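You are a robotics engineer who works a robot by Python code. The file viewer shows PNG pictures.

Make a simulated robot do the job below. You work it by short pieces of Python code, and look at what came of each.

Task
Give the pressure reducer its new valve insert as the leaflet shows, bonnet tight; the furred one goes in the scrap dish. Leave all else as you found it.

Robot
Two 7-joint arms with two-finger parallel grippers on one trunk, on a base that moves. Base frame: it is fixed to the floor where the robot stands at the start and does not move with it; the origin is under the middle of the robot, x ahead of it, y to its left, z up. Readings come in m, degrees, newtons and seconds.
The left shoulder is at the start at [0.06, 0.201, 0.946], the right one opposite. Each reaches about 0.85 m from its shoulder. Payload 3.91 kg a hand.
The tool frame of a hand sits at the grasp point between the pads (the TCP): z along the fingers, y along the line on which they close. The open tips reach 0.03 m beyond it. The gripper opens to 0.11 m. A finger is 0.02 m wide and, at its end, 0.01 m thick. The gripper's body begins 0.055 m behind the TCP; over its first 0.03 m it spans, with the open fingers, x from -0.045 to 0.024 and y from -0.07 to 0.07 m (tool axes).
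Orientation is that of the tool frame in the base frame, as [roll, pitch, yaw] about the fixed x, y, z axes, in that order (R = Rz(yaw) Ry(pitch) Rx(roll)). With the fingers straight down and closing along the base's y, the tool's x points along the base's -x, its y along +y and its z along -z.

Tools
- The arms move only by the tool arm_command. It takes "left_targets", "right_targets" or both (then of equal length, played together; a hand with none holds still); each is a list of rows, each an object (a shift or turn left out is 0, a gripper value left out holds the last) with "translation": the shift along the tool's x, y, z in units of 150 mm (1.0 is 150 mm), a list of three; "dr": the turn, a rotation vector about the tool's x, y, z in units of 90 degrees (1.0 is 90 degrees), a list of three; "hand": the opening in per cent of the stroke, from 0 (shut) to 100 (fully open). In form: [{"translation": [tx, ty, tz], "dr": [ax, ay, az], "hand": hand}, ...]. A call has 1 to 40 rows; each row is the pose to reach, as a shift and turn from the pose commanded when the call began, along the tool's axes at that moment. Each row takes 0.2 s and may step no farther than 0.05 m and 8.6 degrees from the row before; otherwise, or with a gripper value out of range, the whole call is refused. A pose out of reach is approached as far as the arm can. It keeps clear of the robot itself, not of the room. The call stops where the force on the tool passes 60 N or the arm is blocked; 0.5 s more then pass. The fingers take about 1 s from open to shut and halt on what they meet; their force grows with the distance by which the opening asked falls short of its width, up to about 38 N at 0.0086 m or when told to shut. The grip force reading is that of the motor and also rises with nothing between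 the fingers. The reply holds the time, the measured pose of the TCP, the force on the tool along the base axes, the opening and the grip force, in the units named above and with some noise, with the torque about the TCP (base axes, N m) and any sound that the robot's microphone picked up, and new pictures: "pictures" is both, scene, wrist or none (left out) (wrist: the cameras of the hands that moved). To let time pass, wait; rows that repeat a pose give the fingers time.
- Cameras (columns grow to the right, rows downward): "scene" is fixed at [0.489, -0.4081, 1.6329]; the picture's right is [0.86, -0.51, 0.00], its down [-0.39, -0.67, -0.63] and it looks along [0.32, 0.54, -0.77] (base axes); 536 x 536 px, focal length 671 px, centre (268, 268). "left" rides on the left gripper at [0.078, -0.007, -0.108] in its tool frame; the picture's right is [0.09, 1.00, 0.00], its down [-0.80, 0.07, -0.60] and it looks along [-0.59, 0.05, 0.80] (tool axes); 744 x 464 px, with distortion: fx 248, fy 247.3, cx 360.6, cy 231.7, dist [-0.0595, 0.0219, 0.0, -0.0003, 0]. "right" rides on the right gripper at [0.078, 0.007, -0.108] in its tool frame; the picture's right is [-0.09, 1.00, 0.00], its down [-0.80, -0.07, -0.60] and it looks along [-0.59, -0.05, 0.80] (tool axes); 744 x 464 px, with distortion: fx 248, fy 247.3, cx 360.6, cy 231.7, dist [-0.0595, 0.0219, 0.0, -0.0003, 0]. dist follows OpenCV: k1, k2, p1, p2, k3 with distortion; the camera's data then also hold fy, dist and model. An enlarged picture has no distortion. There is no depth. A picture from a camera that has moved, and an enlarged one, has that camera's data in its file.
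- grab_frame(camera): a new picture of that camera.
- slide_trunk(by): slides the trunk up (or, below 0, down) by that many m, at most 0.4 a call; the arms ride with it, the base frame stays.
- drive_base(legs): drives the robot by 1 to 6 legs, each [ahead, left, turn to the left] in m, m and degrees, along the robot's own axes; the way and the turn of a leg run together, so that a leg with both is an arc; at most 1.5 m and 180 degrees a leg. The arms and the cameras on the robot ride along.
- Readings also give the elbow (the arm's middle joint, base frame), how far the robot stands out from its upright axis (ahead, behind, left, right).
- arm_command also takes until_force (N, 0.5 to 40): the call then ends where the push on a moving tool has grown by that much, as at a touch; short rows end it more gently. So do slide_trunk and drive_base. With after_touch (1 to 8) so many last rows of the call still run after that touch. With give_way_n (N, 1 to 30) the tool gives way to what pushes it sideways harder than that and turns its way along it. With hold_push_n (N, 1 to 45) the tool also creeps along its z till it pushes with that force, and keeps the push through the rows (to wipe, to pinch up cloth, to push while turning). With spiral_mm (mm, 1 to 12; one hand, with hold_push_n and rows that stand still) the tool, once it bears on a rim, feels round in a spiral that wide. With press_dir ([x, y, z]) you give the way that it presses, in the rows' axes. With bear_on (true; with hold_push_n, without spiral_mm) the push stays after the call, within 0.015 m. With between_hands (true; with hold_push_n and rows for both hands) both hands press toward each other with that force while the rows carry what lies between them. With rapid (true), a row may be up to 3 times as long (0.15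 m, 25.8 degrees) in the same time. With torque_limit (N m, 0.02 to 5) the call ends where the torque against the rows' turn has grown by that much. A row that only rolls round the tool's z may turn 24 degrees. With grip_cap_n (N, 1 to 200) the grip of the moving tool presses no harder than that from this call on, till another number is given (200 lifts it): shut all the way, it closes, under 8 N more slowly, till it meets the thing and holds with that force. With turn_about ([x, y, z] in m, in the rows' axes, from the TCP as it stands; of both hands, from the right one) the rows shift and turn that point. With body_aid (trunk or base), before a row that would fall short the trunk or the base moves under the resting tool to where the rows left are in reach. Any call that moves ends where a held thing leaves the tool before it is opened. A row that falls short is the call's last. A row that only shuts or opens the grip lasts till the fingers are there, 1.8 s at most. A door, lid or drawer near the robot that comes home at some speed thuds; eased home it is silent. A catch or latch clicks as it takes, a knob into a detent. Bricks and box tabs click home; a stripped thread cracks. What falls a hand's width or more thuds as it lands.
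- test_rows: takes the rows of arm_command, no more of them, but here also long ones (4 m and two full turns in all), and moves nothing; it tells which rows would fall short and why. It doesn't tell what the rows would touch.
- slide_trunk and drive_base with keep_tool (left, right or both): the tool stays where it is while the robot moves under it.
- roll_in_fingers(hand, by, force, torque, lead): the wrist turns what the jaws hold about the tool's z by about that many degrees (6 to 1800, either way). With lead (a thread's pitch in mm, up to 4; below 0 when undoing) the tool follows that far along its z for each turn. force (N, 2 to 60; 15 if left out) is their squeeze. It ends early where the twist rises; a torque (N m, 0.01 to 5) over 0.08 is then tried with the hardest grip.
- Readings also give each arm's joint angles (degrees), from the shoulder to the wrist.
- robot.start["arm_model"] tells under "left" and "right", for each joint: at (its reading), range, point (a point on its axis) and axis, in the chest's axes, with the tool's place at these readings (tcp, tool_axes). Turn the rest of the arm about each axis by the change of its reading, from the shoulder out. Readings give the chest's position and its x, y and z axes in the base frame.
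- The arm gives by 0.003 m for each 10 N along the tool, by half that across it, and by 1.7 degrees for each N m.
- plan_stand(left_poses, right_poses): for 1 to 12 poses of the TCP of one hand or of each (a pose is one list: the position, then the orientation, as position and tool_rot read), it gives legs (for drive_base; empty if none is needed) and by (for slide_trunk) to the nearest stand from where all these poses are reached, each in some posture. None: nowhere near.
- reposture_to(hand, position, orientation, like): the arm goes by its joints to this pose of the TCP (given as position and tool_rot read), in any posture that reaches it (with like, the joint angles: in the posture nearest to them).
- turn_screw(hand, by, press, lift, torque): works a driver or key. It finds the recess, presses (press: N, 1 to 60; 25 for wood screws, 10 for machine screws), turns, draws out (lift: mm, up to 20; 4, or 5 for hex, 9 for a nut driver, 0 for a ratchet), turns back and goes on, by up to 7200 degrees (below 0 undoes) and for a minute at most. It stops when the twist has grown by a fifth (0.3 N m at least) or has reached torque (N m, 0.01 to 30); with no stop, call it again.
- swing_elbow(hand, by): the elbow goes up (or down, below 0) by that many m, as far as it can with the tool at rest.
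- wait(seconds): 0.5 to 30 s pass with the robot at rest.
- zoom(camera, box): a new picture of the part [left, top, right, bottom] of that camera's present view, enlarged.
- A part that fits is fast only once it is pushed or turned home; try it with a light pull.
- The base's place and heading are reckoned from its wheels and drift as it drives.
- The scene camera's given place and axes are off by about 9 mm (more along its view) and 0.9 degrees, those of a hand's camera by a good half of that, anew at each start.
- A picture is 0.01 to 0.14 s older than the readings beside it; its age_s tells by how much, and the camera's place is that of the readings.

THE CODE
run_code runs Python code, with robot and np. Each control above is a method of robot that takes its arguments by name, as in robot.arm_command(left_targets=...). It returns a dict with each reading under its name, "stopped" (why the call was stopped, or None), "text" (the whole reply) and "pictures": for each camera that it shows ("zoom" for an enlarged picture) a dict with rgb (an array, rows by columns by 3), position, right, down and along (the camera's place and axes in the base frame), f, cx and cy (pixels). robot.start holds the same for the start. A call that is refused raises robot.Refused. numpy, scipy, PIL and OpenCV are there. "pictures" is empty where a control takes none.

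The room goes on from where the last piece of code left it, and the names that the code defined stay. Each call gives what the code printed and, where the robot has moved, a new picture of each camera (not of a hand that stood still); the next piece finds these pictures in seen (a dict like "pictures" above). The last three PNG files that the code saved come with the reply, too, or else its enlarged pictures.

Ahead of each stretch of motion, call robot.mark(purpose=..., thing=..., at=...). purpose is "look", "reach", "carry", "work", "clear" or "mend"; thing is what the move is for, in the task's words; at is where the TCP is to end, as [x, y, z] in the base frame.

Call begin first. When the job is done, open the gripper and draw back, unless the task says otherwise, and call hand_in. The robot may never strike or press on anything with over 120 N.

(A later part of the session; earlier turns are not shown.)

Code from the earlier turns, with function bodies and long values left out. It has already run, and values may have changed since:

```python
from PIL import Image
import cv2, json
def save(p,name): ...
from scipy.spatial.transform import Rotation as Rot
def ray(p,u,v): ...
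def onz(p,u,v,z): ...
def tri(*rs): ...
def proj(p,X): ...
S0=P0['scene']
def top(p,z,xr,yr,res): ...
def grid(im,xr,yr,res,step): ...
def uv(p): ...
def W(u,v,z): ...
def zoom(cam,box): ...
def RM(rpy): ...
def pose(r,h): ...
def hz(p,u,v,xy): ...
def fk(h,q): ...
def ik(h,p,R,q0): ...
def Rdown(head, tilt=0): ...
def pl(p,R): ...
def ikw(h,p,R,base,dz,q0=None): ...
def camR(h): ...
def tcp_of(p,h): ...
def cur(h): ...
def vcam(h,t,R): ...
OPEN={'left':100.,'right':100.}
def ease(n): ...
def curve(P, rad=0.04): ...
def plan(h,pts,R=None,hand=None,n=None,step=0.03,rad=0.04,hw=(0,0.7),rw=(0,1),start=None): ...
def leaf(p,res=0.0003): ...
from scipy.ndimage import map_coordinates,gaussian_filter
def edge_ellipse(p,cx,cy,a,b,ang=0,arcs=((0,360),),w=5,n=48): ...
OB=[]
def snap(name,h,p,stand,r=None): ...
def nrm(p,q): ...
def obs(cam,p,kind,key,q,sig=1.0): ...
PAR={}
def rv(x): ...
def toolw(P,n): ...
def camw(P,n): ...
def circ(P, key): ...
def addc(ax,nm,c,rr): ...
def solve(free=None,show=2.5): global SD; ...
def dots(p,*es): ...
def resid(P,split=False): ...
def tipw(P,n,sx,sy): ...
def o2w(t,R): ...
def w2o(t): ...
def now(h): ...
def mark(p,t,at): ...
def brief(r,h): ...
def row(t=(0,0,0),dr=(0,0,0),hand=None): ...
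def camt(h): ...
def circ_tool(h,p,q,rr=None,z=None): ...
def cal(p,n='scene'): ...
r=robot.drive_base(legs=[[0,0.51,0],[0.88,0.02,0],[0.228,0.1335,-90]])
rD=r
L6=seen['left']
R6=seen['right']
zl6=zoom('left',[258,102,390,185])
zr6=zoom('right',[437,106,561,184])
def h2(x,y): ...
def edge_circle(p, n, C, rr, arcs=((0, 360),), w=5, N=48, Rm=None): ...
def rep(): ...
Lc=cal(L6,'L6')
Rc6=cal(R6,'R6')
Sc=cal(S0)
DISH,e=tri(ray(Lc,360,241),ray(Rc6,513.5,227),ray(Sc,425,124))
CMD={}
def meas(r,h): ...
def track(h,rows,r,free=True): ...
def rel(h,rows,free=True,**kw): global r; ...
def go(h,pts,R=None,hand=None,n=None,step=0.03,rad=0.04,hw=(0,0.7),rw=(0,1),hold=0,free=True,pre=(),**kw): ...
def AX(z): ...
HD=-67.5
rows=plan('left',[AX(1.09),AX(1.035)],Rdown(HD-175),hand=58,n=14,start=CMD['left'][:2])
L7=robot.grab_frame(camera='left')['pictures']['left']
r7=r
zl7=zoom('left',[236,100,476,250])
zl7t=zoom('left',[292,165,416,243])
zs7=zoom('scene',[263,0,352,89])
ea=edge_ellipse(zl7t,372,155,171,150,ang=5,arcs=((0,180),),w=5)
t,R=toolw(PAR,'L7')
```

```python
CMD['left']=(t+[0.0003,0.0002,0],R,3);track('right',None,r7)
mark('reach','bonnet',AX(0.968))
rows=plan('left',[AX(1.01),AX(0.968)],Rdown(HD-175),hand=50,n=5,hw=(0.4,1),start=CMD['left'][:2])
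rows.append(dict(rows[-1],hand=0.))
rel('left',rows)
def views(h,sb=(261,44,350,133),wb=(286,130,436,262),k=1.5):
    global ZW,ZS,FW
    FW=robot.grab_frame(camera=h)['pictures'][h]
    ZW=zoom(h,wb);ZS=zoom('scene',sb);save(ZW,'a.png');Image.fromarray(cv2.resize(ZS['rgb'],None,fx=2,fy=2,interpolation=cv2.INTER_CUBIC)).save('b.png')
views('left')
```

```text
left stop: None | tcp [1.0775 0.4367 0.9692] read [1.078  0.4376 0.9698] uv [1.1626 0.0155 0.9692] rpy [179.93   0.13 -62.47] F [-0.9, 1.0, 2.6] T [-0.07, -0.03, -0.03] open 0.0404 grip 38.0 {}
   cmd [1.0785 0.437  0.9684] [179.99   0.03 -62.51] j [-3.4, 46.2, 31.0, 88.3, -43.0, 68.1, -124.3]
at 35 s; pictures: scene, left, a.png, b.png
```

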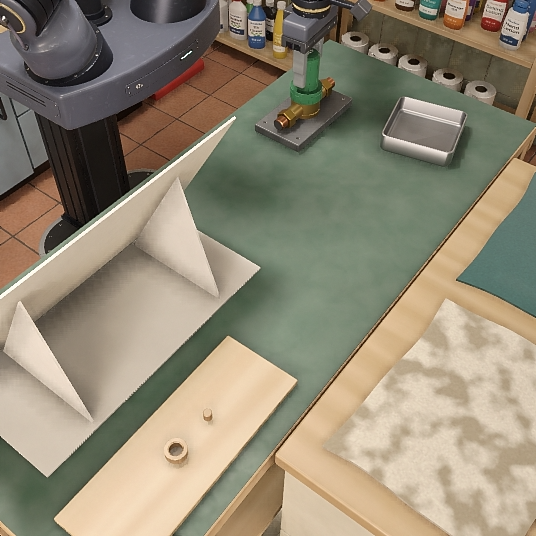

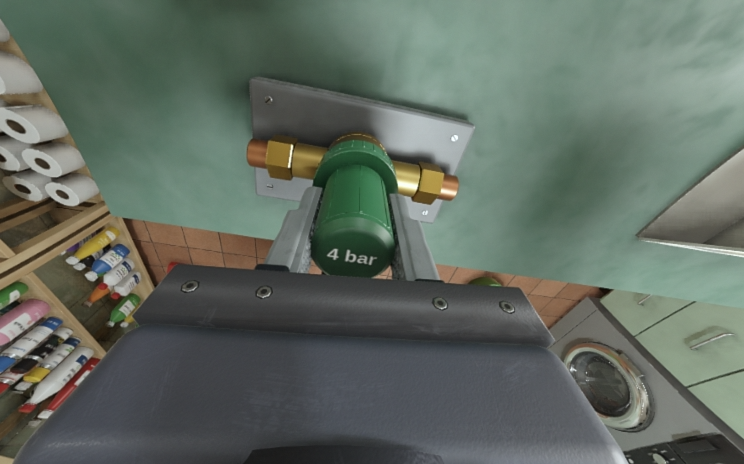

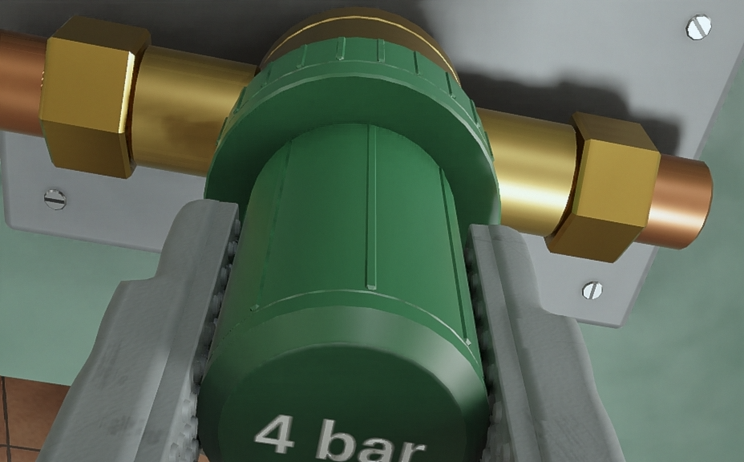

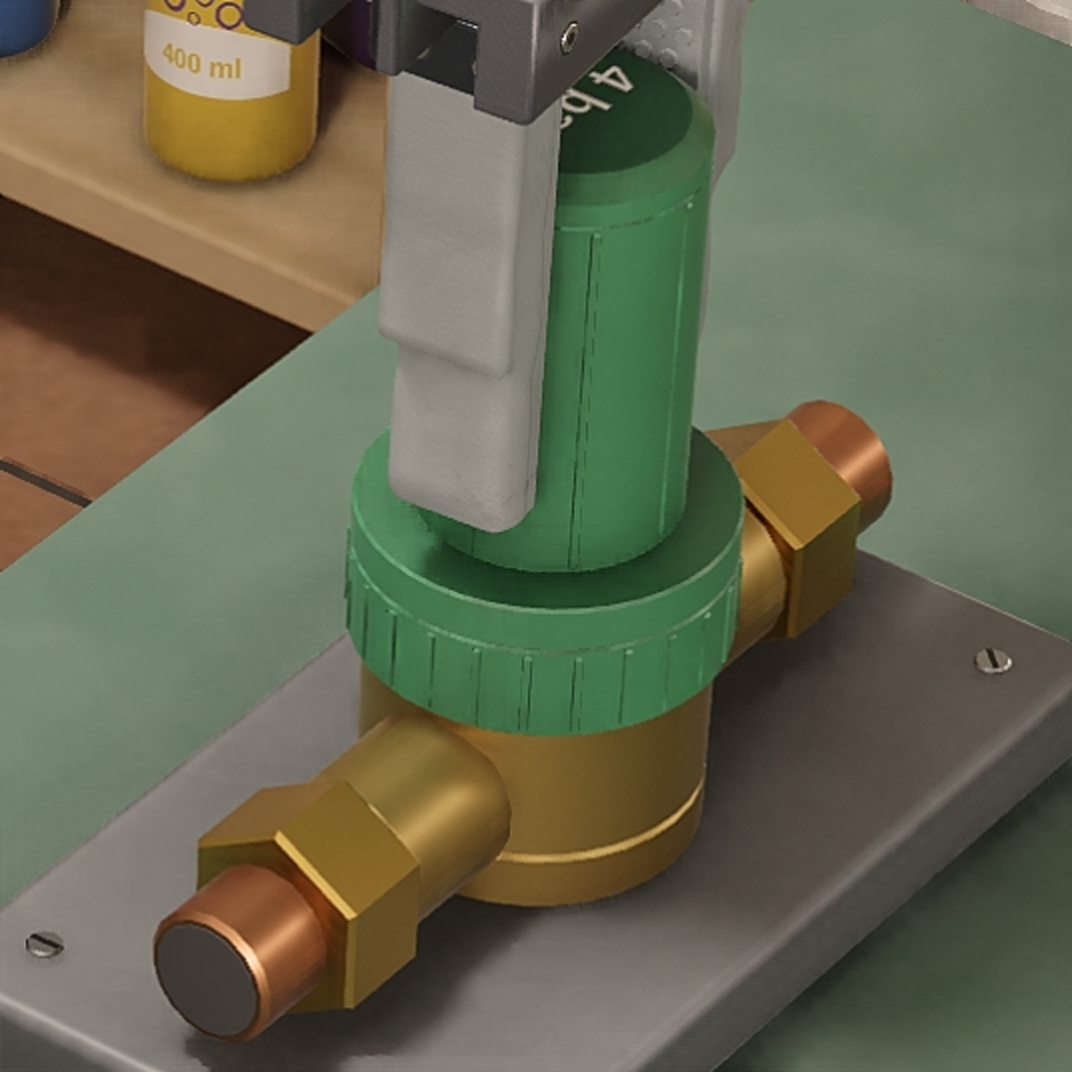

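```python
ZW_tight=ZW;ZS_tight=ZS;GRIP0=CMD['left']
mark('work','bonnet',AX(0.975))
rel('left',[row((0,0,a/360*0.003),(0,0,a)) for a in(-3,-8,-15,-22,-30)],free=False)
views('left')
```

```text
left stop: None | tcp [1.0776 0.4367 0.9696] read [1.0776 0.4373 0.97  ] uv [1.1627 0.0155 0.9696] rpy [-179.96    0.13  -32.75] F [-2.0, 1.0, 2.6] T [0.0, 0.02, -0.09] open 0.0404 grip 38.0 {}
   cmd [1.0785 0.437  0.9686] [-179.99    0.03  -32.51] j [-6.5, 45.0, 26.1, 88.3, -39.6, 66.2, -96.7]
at 37 s; pictures: scene, left, a.png, b.png
```

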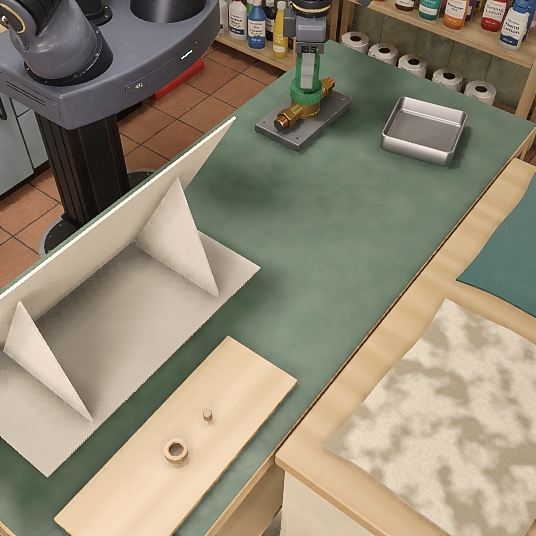

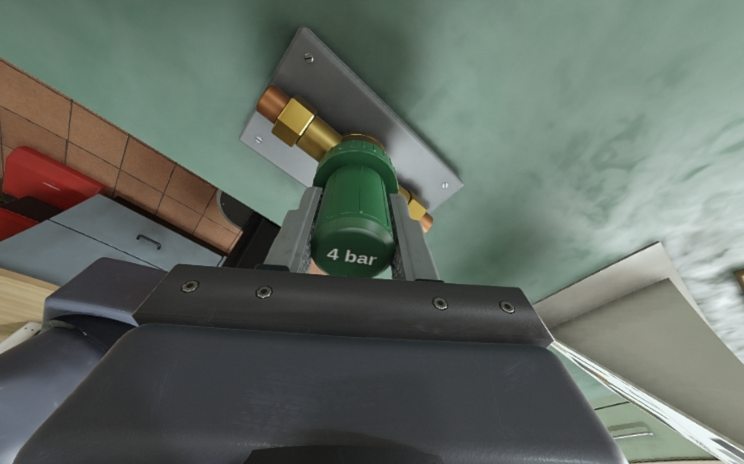

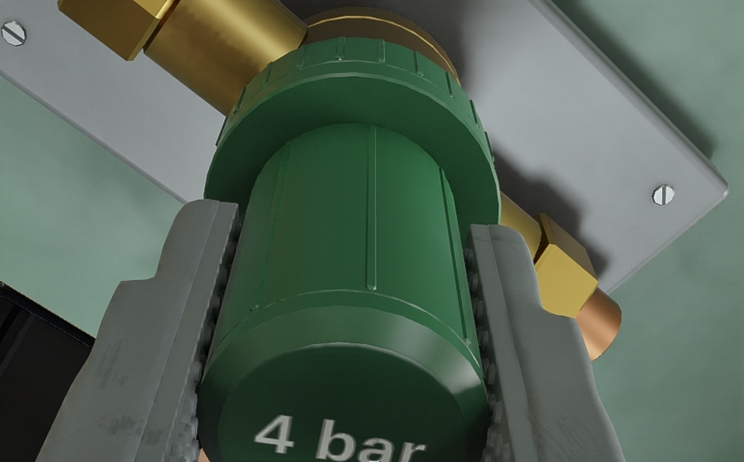

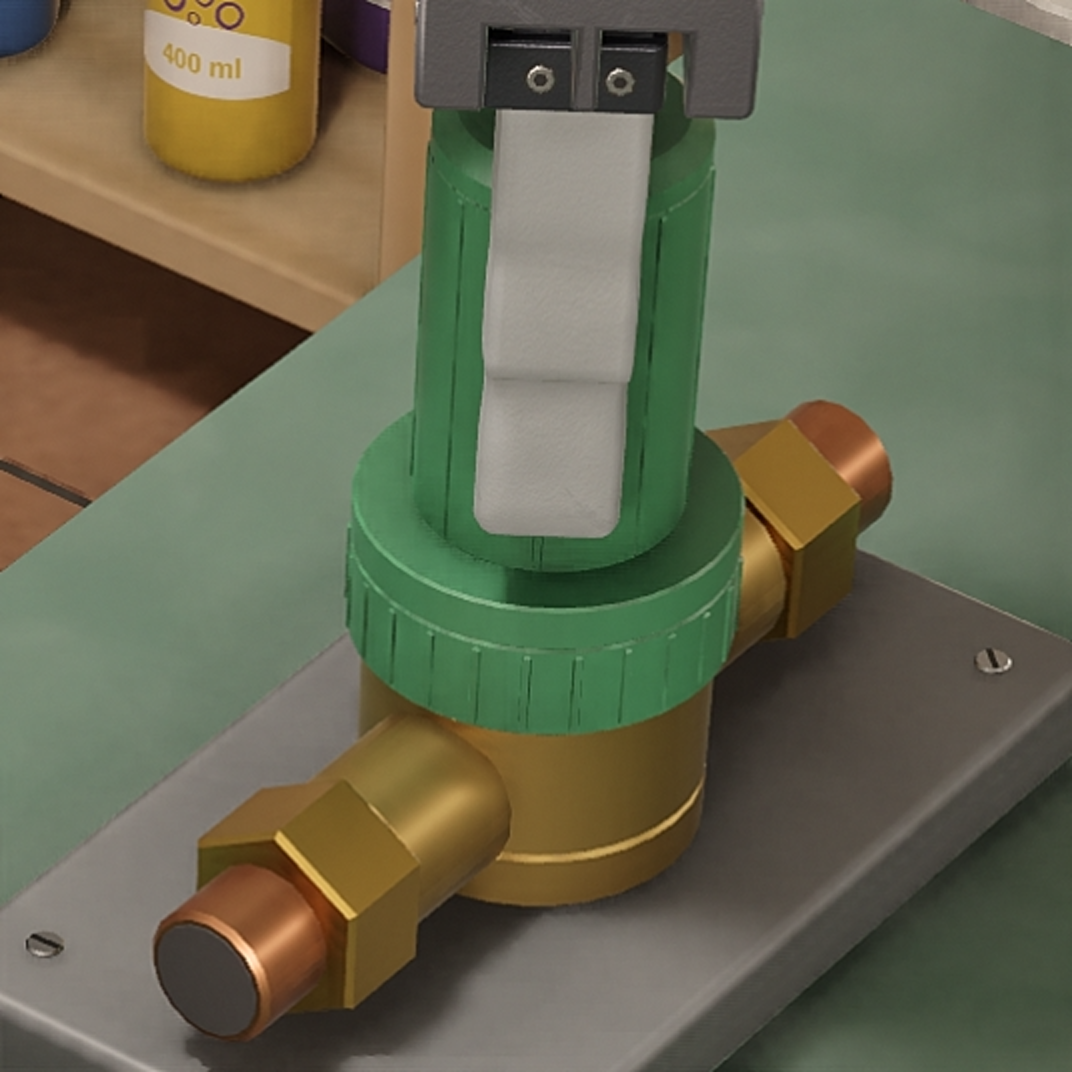

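```python
def twist(total,dz,n=None,hand=None,z0=0,a0=0):
    n=n or int(np.ceil(abs(total)/18))
    return [row((0,0,z0+dz*s),(0,0,a0+total*s),hand) for s in ease(n)]
rows=twist(-250,-0.0028)
print(robot.test_rows(left_targets=rows)['text'])
rel('left',rows,free=False)
views('left')
```

```text
every row is in reach
left stop: None | tcp [1.0801 0.4363 0.9705] read [1.0792 0.4368 0.9699] uv [1.1648 0.0141 0.9705] rpy [ 179.98    0.07 -142.32] F [2.9, -1.5, -3.1] T [0.23, -0.12, -0.01] open 0.0404 grip 37.7 {}
   cmd [1.0785 0.437  0.9714] [ 179.97   -0.01 -142.51] j [-44.7, 46.3, -32.1, 88.3, 4.3, 57.4, 122.1]
at 40 s; pictures: scene, left, a.png, b.png
```

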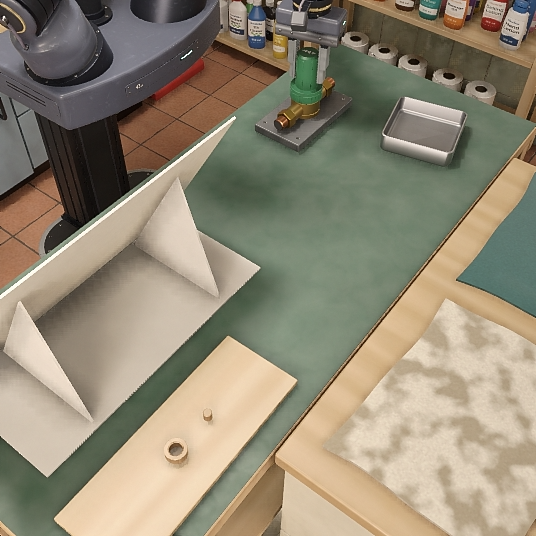

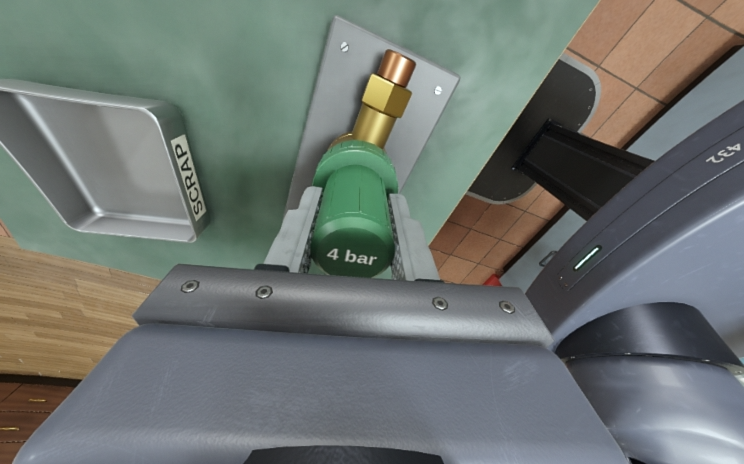

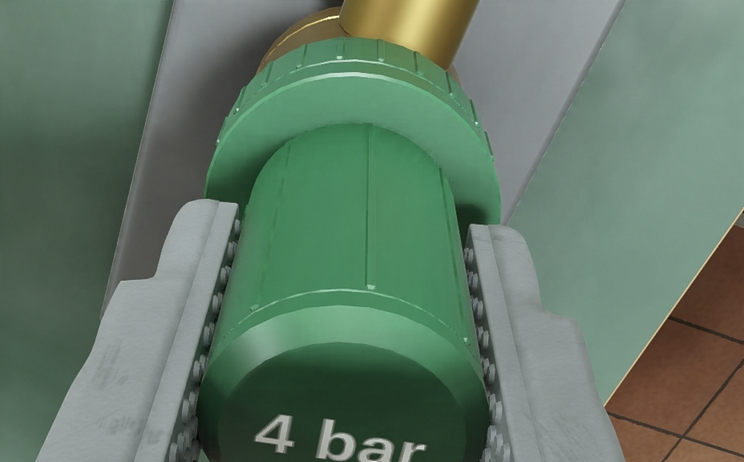

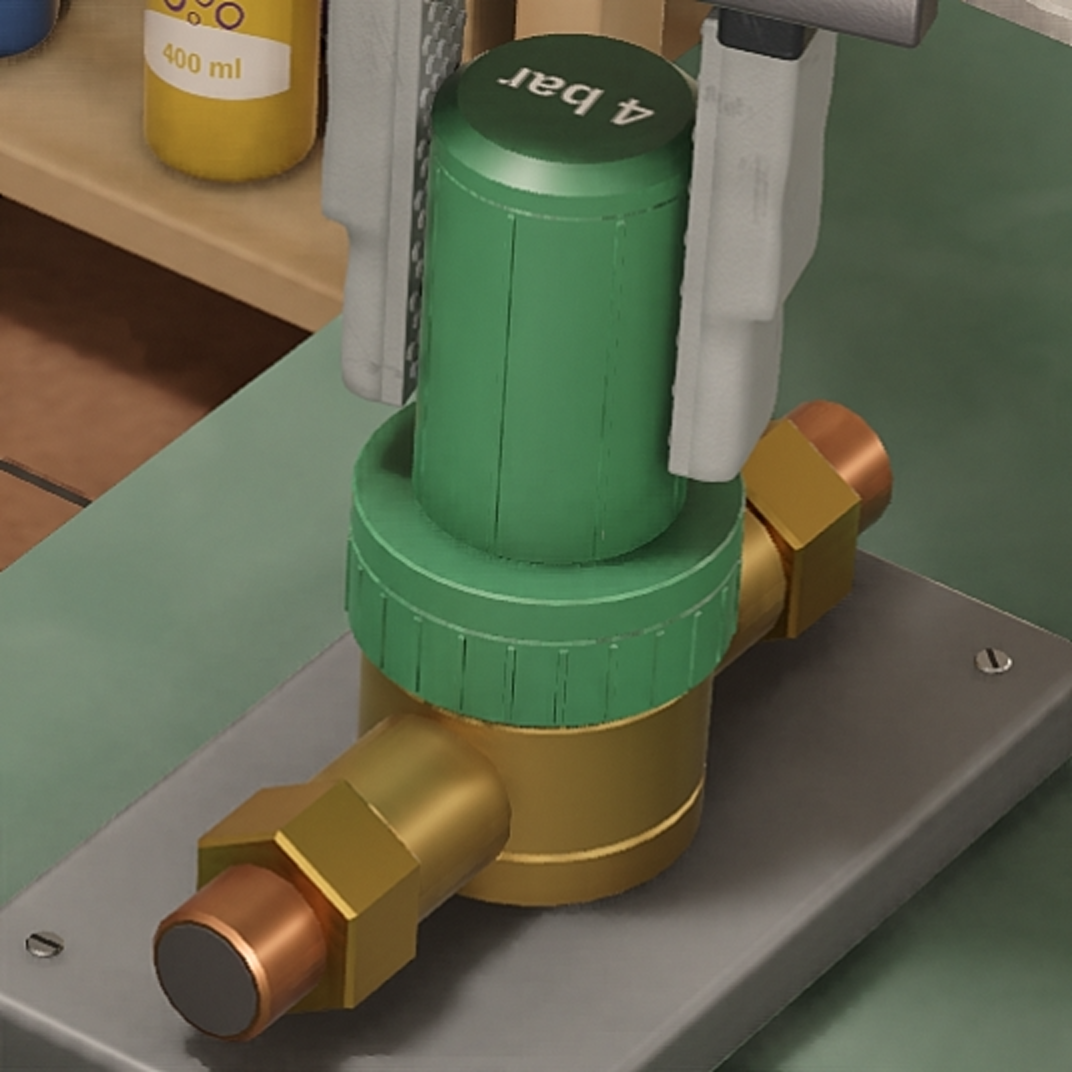

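```python
def stroke(back,turn,dz_back,dz_turn,op=50):
    rows=[row(hand=op)]+twist(back,dz_back,n=int(np.ceil(abs(back)/19)),hand=op)+[row((0,0,dz_back),(0,0,back),0)]
    return rows,twist(turn,dz_turn)
a,b=stroke(280,-280,0.0012,-0.003)
rel('left',a,free=False);rel('left',b+[dict(b[-1])],free=False)
views('left')
```

```text
left stop: None | tcp [1.0777 0.4362 0.9706] read [1.0791 0.4366 0.9689] uv [1.1625 0.0149 0.9706] rpy [179.82   0.14 -62.75] F [0.2, -1.3, 2.1] T [-0.02, 0.01, -0.05] open 0.0404 grip 38.0 {}
   cmd [1.0785 0.437  0.9702] [179.99   0.03 -62.51] j [-3.6, 46.0, 30.8, 88.2, -42.8, 68.1, -124.8]
left stop: None | tcp [1.0797 0.4364 0.9719] read [1.0792 0.4361 0.9721] uv [1.1645 0.0144 0.9719] rpy [ 179.8     0.17 -142.56] F [0.3, 2.5, -3.4] T [0.19, -0.11, -0.07] open 0.0404 grip 38.4 {}
   cmd [1.0785 0.437  0.9732] [ 179.97   -0.01 -142.51] j [-44.3, 46.2, -31.6, 87.9, 4.0, 57.9, 122.2]
at 50 s; pictures: scene, a.png, b.png
```

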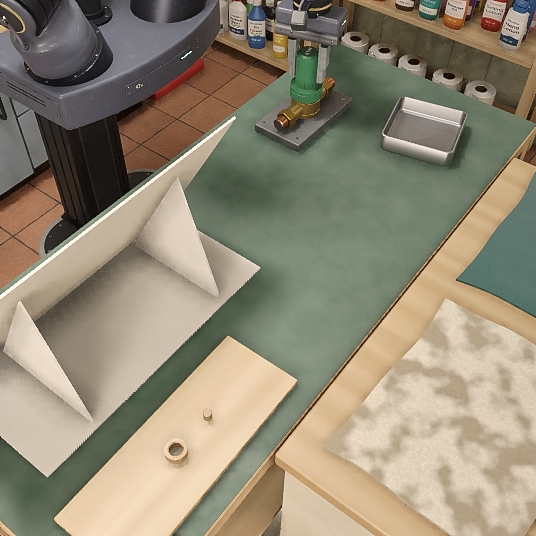

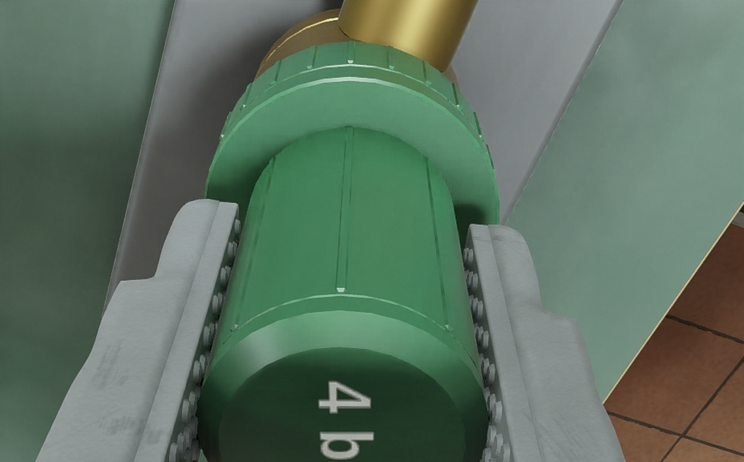

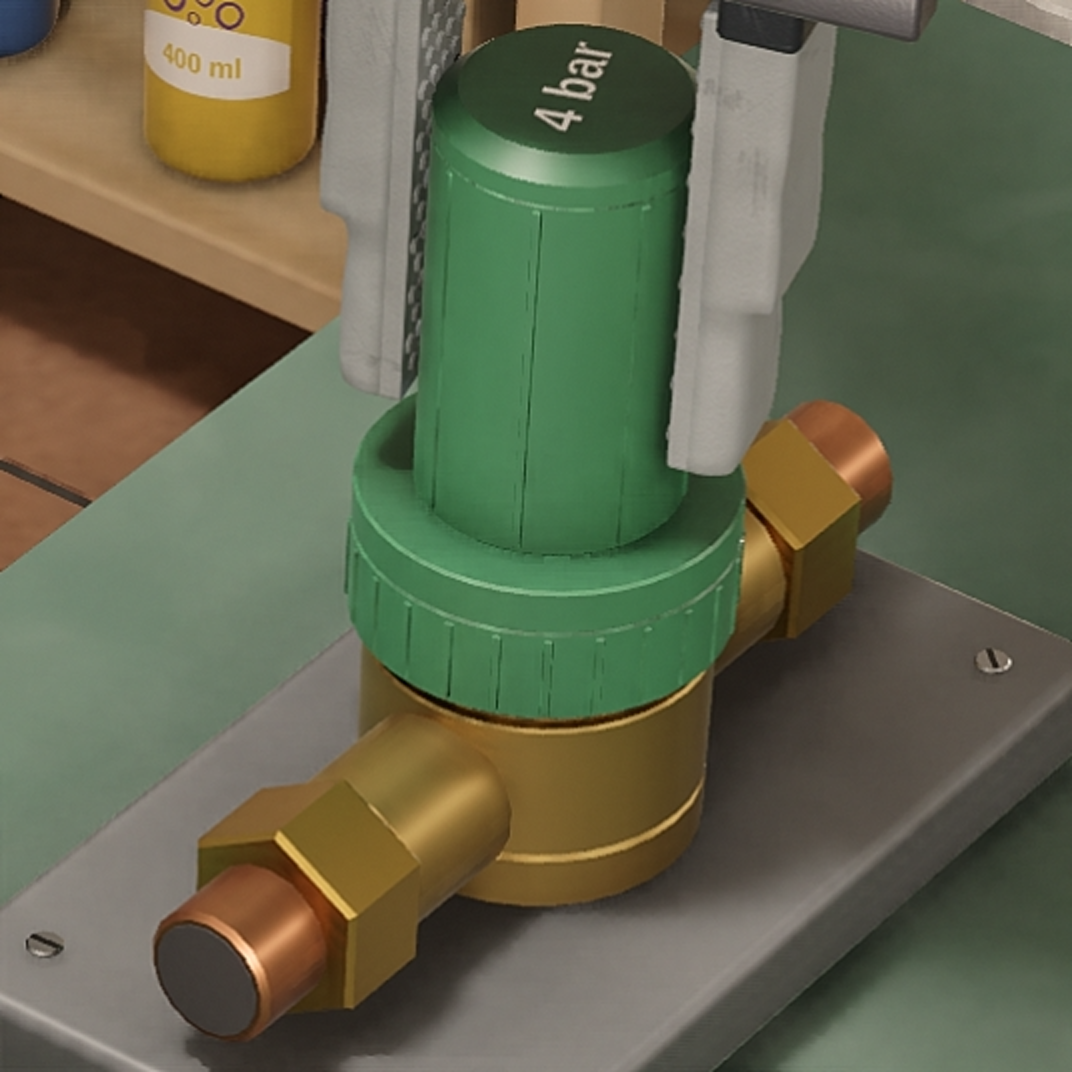

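```python
def zs(y2,x2=575,p=None): 
    return hz(cal(ZS if p is None else p),*h2(x2,y2),AX(0))[2]
print(zs(34)-zs(43.5),zs(24.5)-zs(43.5))
a,b=stroke(280,-280,0.0006,-0.003)
rel('left',a,free=False);rel('left',b+[dict(b[-1])],free=False)
views('left',sb=(261,39,350,128))
```

```text
0.0015038941289293728 0.0030048121619916657
left stop: None | tcp [1.081  0.4352 0.9725] read [1.0785 0.436  0.9716] uv [1.1652 0.0128 0.9725] rpy [-179.96    0.11  -62.87] F [0.2, -0.3, -0.5] T [-0.02, 0.0, -0.01] open 0.0395 grip 37.7 {}
   cmd [1.0785 0.437  0.9726] [179.99   0.03 -62.51] j [-3.7, 45.9, 30.9, 87.9, -42.8, 68.5, -124.8]
left stop: None | tcp [1.0788 0.4354 0.9743] read [1.0789 0.4358 0.974 ] uv [1.1633 0.0138 0.9743] rpy [ 179.99    0.11 -142.57] F [-1.8, 1.7, -4.1] T [-0.02, 0.03, -0.06] open 0.0395 grip 37.7 {}
   cmd [1.0785 0.437  0.9756] [ 179.97   -0.01 -142.51] j [-44.4, 46.0, -31.5, 87.8, 3.8, 58.0, 122.4]
at 59 s; pictures: scene, a.png, b.png
```

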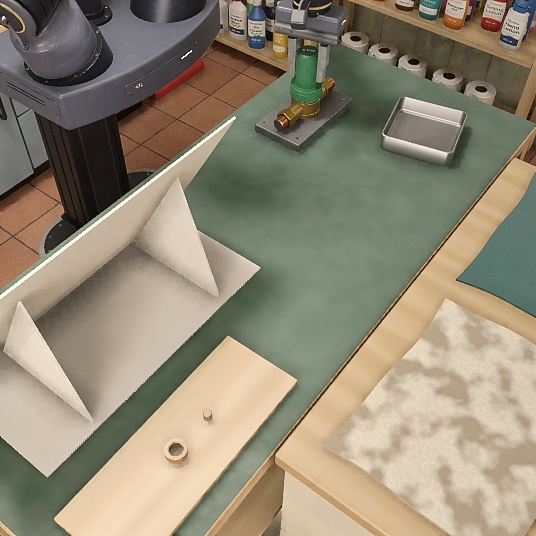

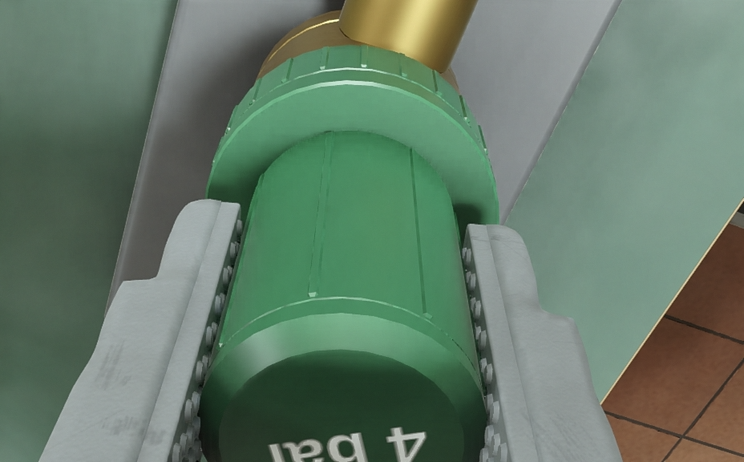

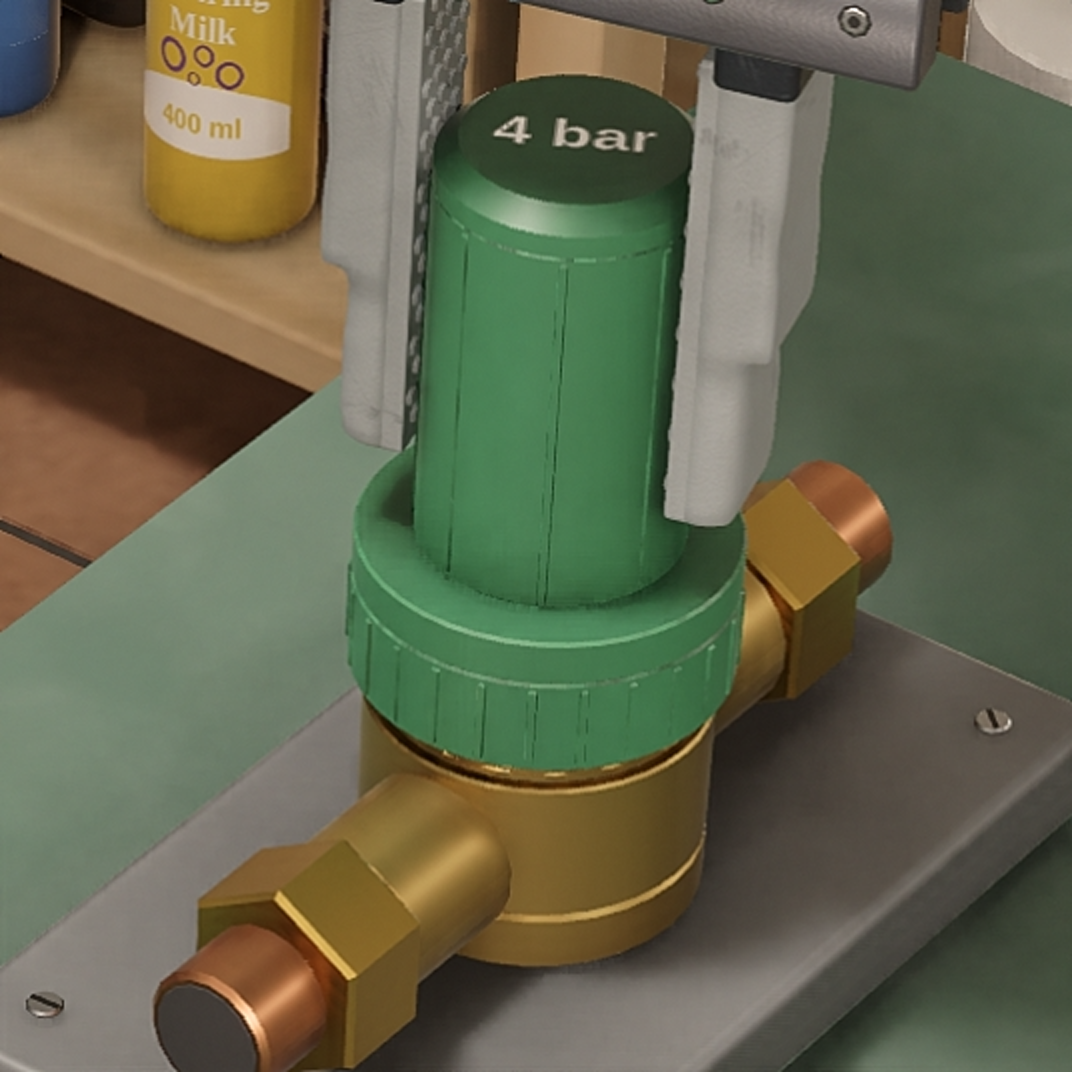

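```python
a,b=stroke(280,-280,0.0013,-0.0032)
rel('left',a,free=False);rel('left',b+[dict(b[-1])],free=False)
views('left',sb=(261,39,350,128))
```

```text
left stop: None | tcp [1.0787 0.4377 0.9752] read [1.079  0.4356 0.9752] uv [1.164  0.0159 0.9752] rpy [179.86   0.05 -62.61] F [0.4, -0.1, -0.1] T [-0.02, -0.01, -0.05] open 0.0403 grip 38.1 {}
   cmd [1.0785 0.437  0.9743] [179.99   0.03 -62.51] j [-3.8, 45.7, 30.9, 87.9, -42.6, 68.7, -124.6]
left stop: None | tcp [1.0788 0.4366 0.9769] read [1.0796 0.4373 0.9757] uv [1.1638 0.0149 0.9769] rpy [ 179.93    0.07 -142.69] F [-0.5, 0.0, -2.3] T [0.17, -0.12, -0.02] open 0.0403 grip 37.7 {}
   cmd [1.0785 0.437  0.9775] [ 179.97   -0.01 -142.51] j [-44.3, 45.6, -31.2, 87.8, 3.5, 58.2, 122.5]
at 68 s; pictures: scene, a.png, b.png
```

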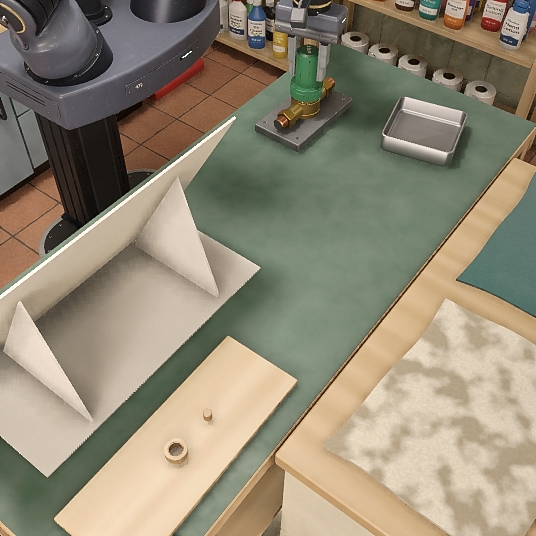

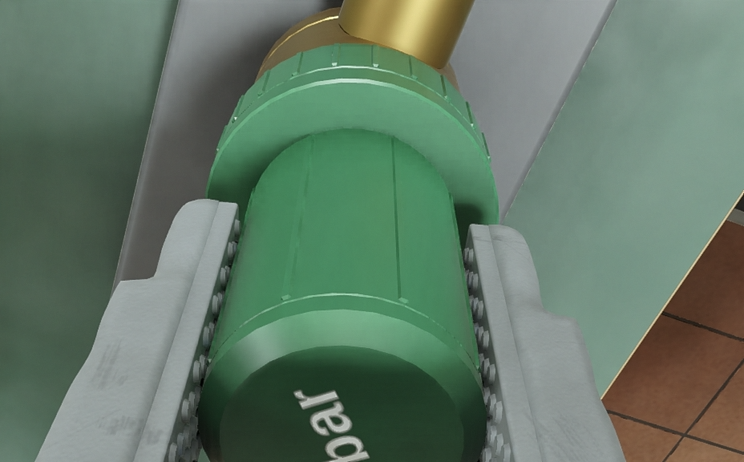

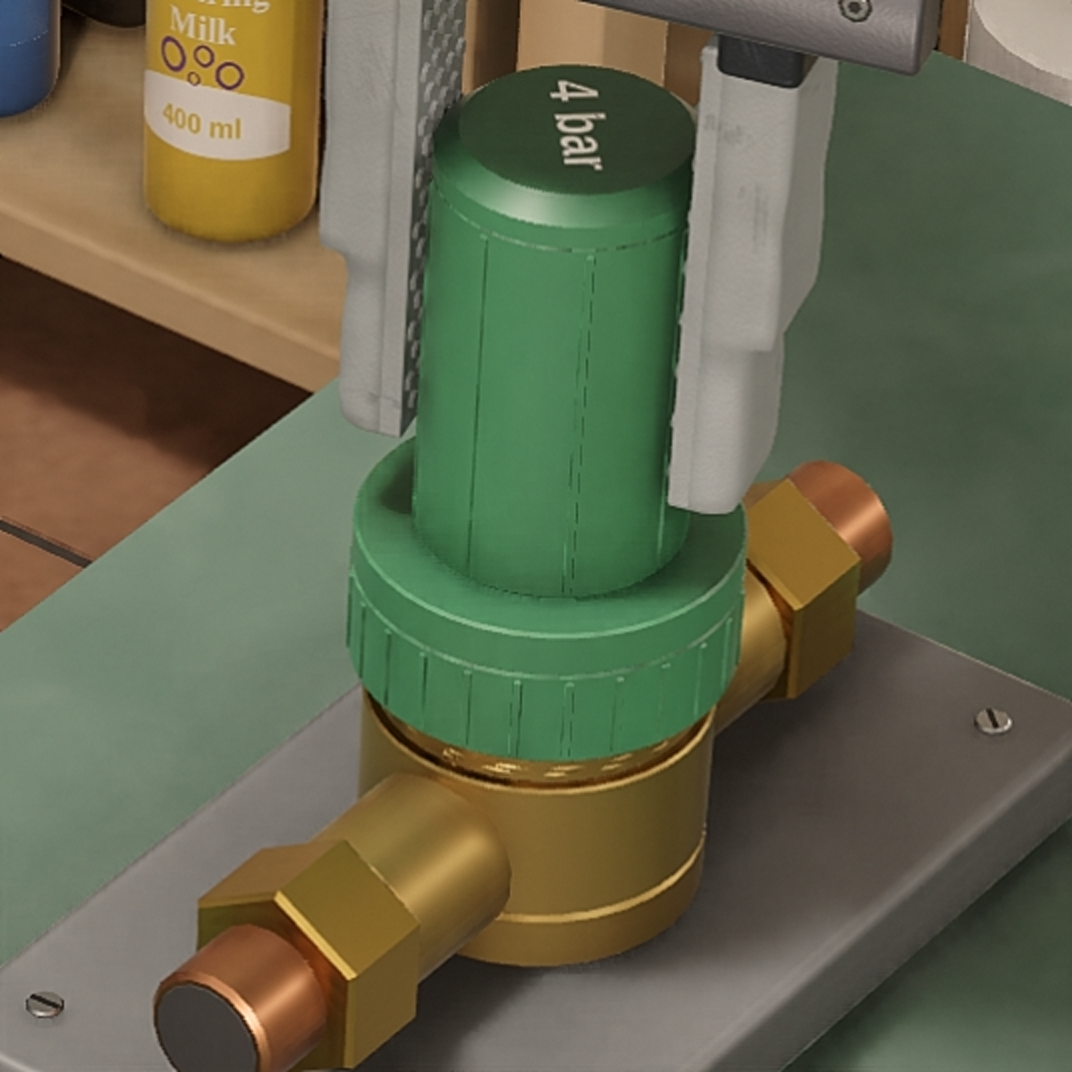

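```python
a,b=stroke(280,-280,0.0014,-0.0036)
rel('left',a,free=False);rel('left',b+[dict(b[-1])],free=False)
views('left',sb=(261,39,350,128))
```

```text
left stop: None | tcp [1.0786 0.4362 0.9765] read [1.0787 0.4365 0.9763] uv [1.1634 0.0146 0.9765] rpy [-179.99   -0.03  -62.64] F [-2.3, 0.6, -0.4] T [-0.04, 0.06, -0.06] open 0.0402 grip 37.7 {}
   cmd [1.0785 0.437  0.9761] [179.99   0.03 -62.51] j [-3.8, 45.7, 31.0, 87.8, -42.6, 68.8, -124.7]
left stop: None | tcp [1.0789 0.4367 0.9773] read [1.0788 0.4368 0.9762] uv [1.1639 0.0149 0.9773] rpy [ 179.98    0.05 -142.43] F [1.6, -0.8, -6.1] T [-0.04, 0.04, -0.05] open 0.0402 grip 37.8 {}
   cmd [1.0785 0.437  0.9797] [ 179.97   -0.01 -142.51] j [-44.4, 45.5, -31.2, 87.8, 3.3, 58.3, 122.8]
at 77 s; pictures: scene, a.png, b.png
```

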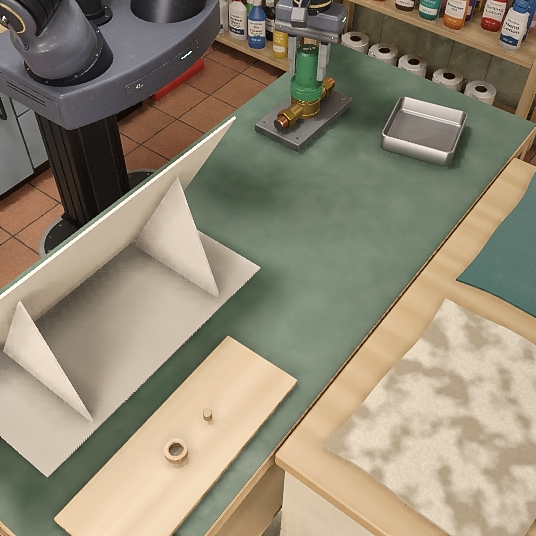

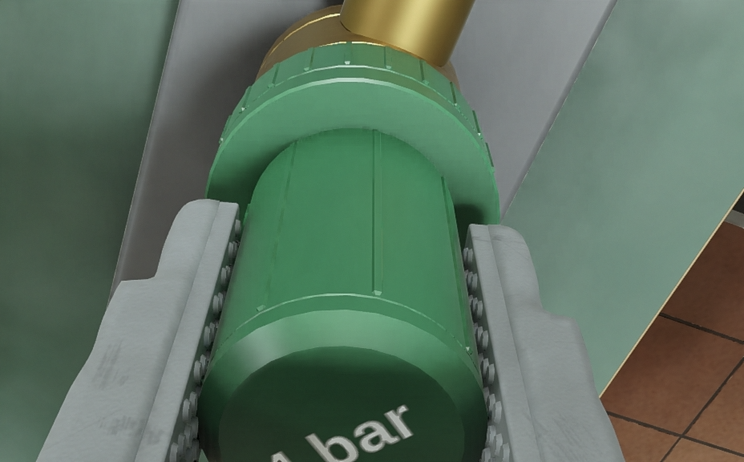

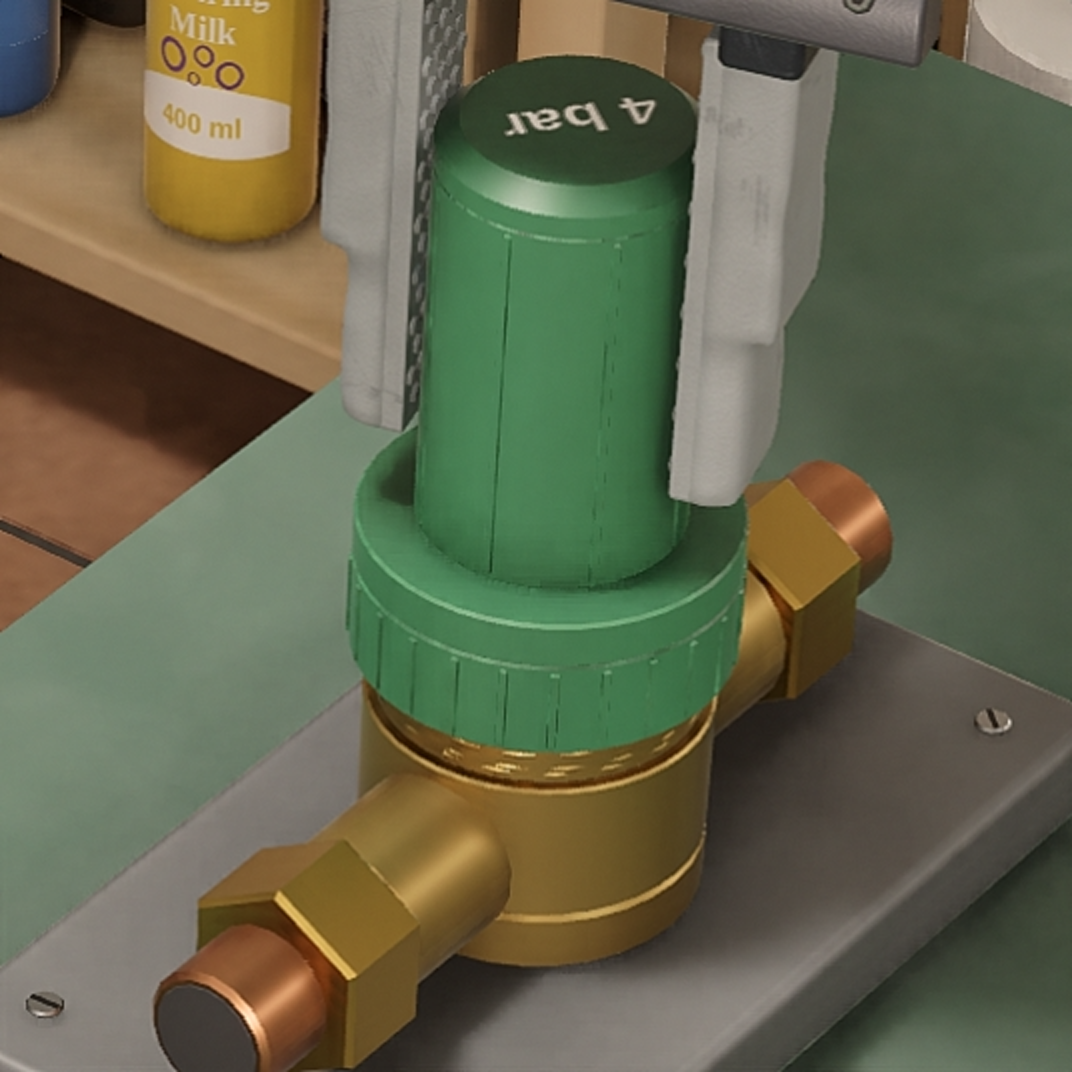

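```python
a,b=stroke(280,-175,0.002,-0.0028)
rel('left',a,free=False);rel('left',b+[dict(b[-1])],free=False)
views('left',sb=(261,39,350,128))
```

```text
left stop: None | tcp [1.0789 0.4361 0.9799] read [1.0791 0.4367 0.9781] uv [1.1636 0.0144 0.9799] rpy [179.9   -0.01 -62.8 ] F [0.6, -0.6, 2.6] T [-0.04, -0.02, -0.01] open 0.0399 grip 38.2 {}
   cmd [1.0785 0.437  0.9777] [179.99   0.03 -62.51] j [-3.8, 45.4, 31.1, 87.7, -42.4, 69.0, -124.9]
left stop: None | tcp [1.0781 0.4362 0.9811] read [1.0786 0.4368 0.9804] uv [1.1629 0.0148 0.9811] rpy [179.97  -0.08 112.32] F [0.3, 0.3, -0.3] T [0.01, -0.08, 0.0] open 0.0399 grip 38.1 {}
   cmd [1.0785 0.437  0.9805] [-179.99   -0.03  112.49] j [-27.9, 41.5, -5.5, 87.5, -17.0, 60.3, 32.7]
at 85 s; pictures: scene, left, a.png, b.png
```

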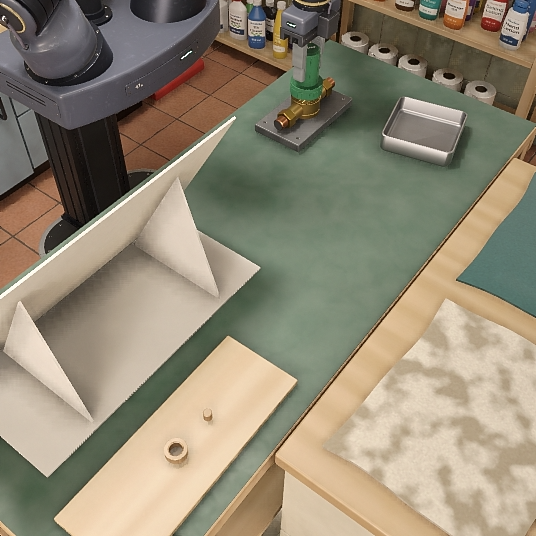

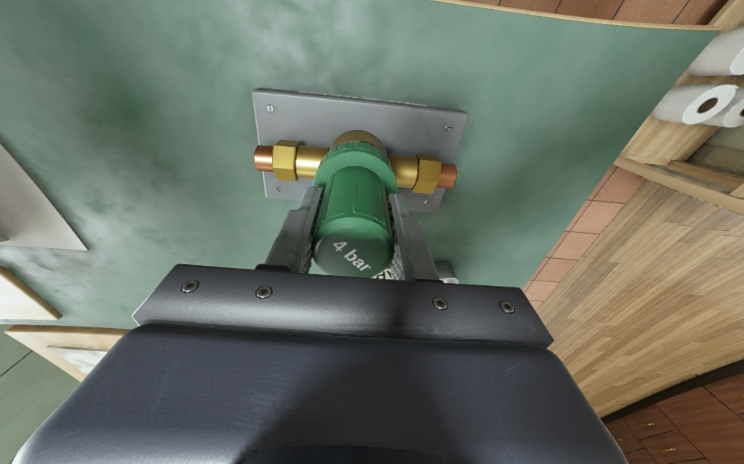

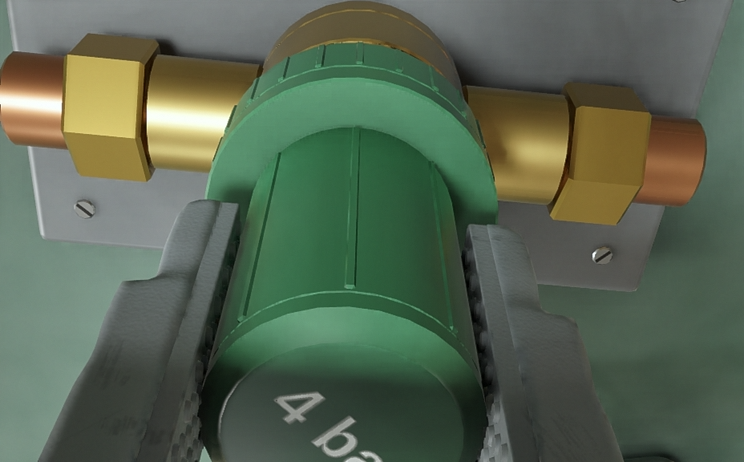

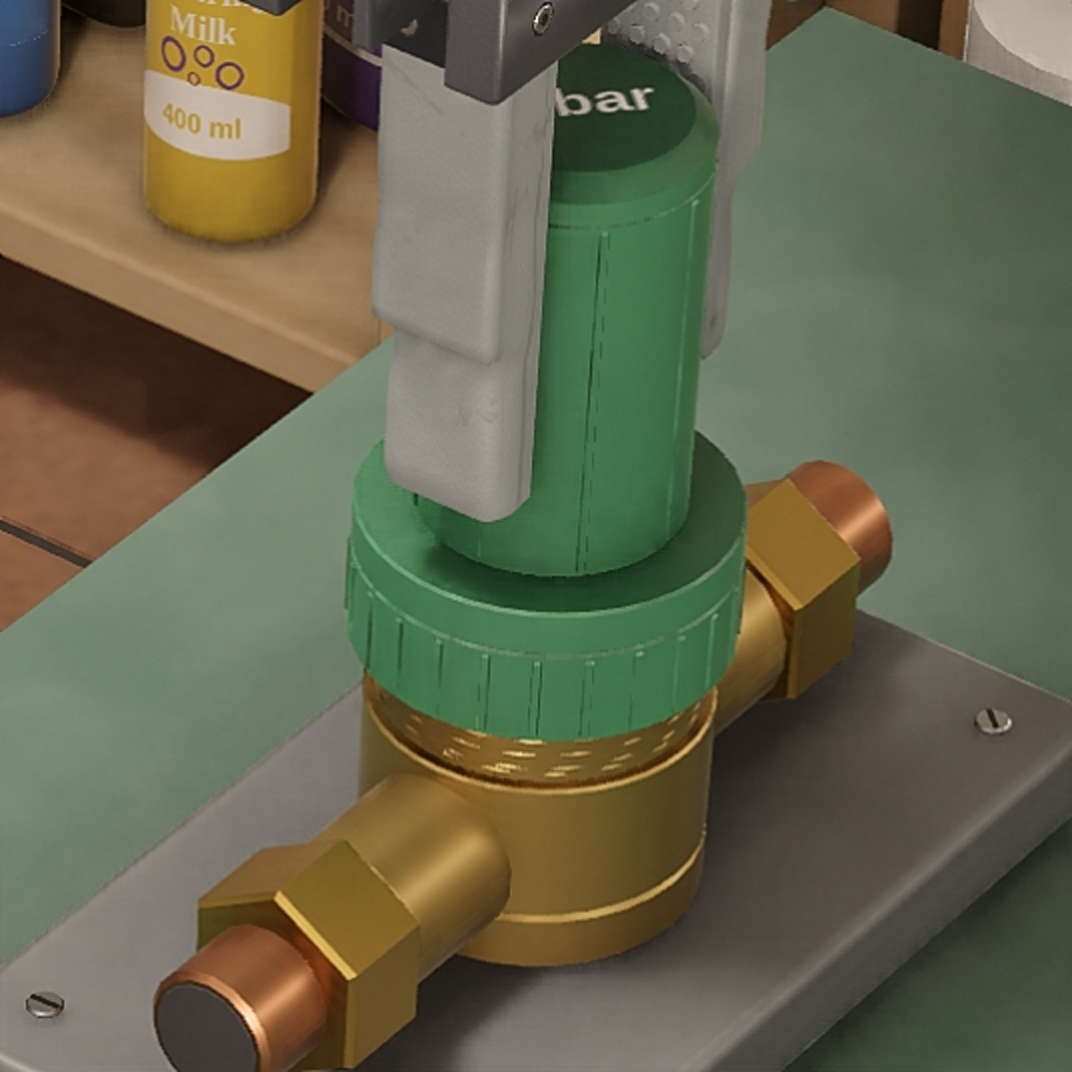

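```python
BOFF=CMD['left'];ZS_free=ZS
BP=W(1.32,0.0,0.916)
mark('carry','bonnet',BP)
rel('left',[row((0,0,-z)) for z in(0.004,0.009,0.014)],until_force=8)
if not r['stopped']:
    t=CMD['left'][0];go('left',[[t[0],t[1],1.075]],n=5)
views('left',sb=(261,25,361,125))
```

```text
left stop: None | tcp [1.0771 0.4367 0.9949] read [1.0772 0.4371 0.995 ] uv [1.1622 0.0156 0.9949] rpy [179.99  -0.07 112.26] F [-0.2, 0.5, -0.2] T [-0.01, 0.0, -0.01] open 0.0399 grip 38.0 {}
   cmd [1.0781 0.437  0.9946] [-179.99   -0.04  112.42] j [-28.3, 40.5, -5.3, 86.4, -16.7, 62.6, 32.4]
left stop: None | tcp [1.0788 0.4377 1.0756] read [1.0775 0.4377 1.0746] uv [1.1641 0.0159 1.0756] rpy [179.96  -0.07 112.18] F [-0.9, 0.1, -0.8] T [0.01, -0.01, -0.02] open 0.0399 grip 38.3 {}
   cmd [1.0782 0.4372 1.075 ] [-180.     -0.05  112.36] j [-30.6, 35.4, -4.6, 79.0, -15.7, 75.5, 31.4]
at 88 s; pictures: scene, left, a.png, b.png
```

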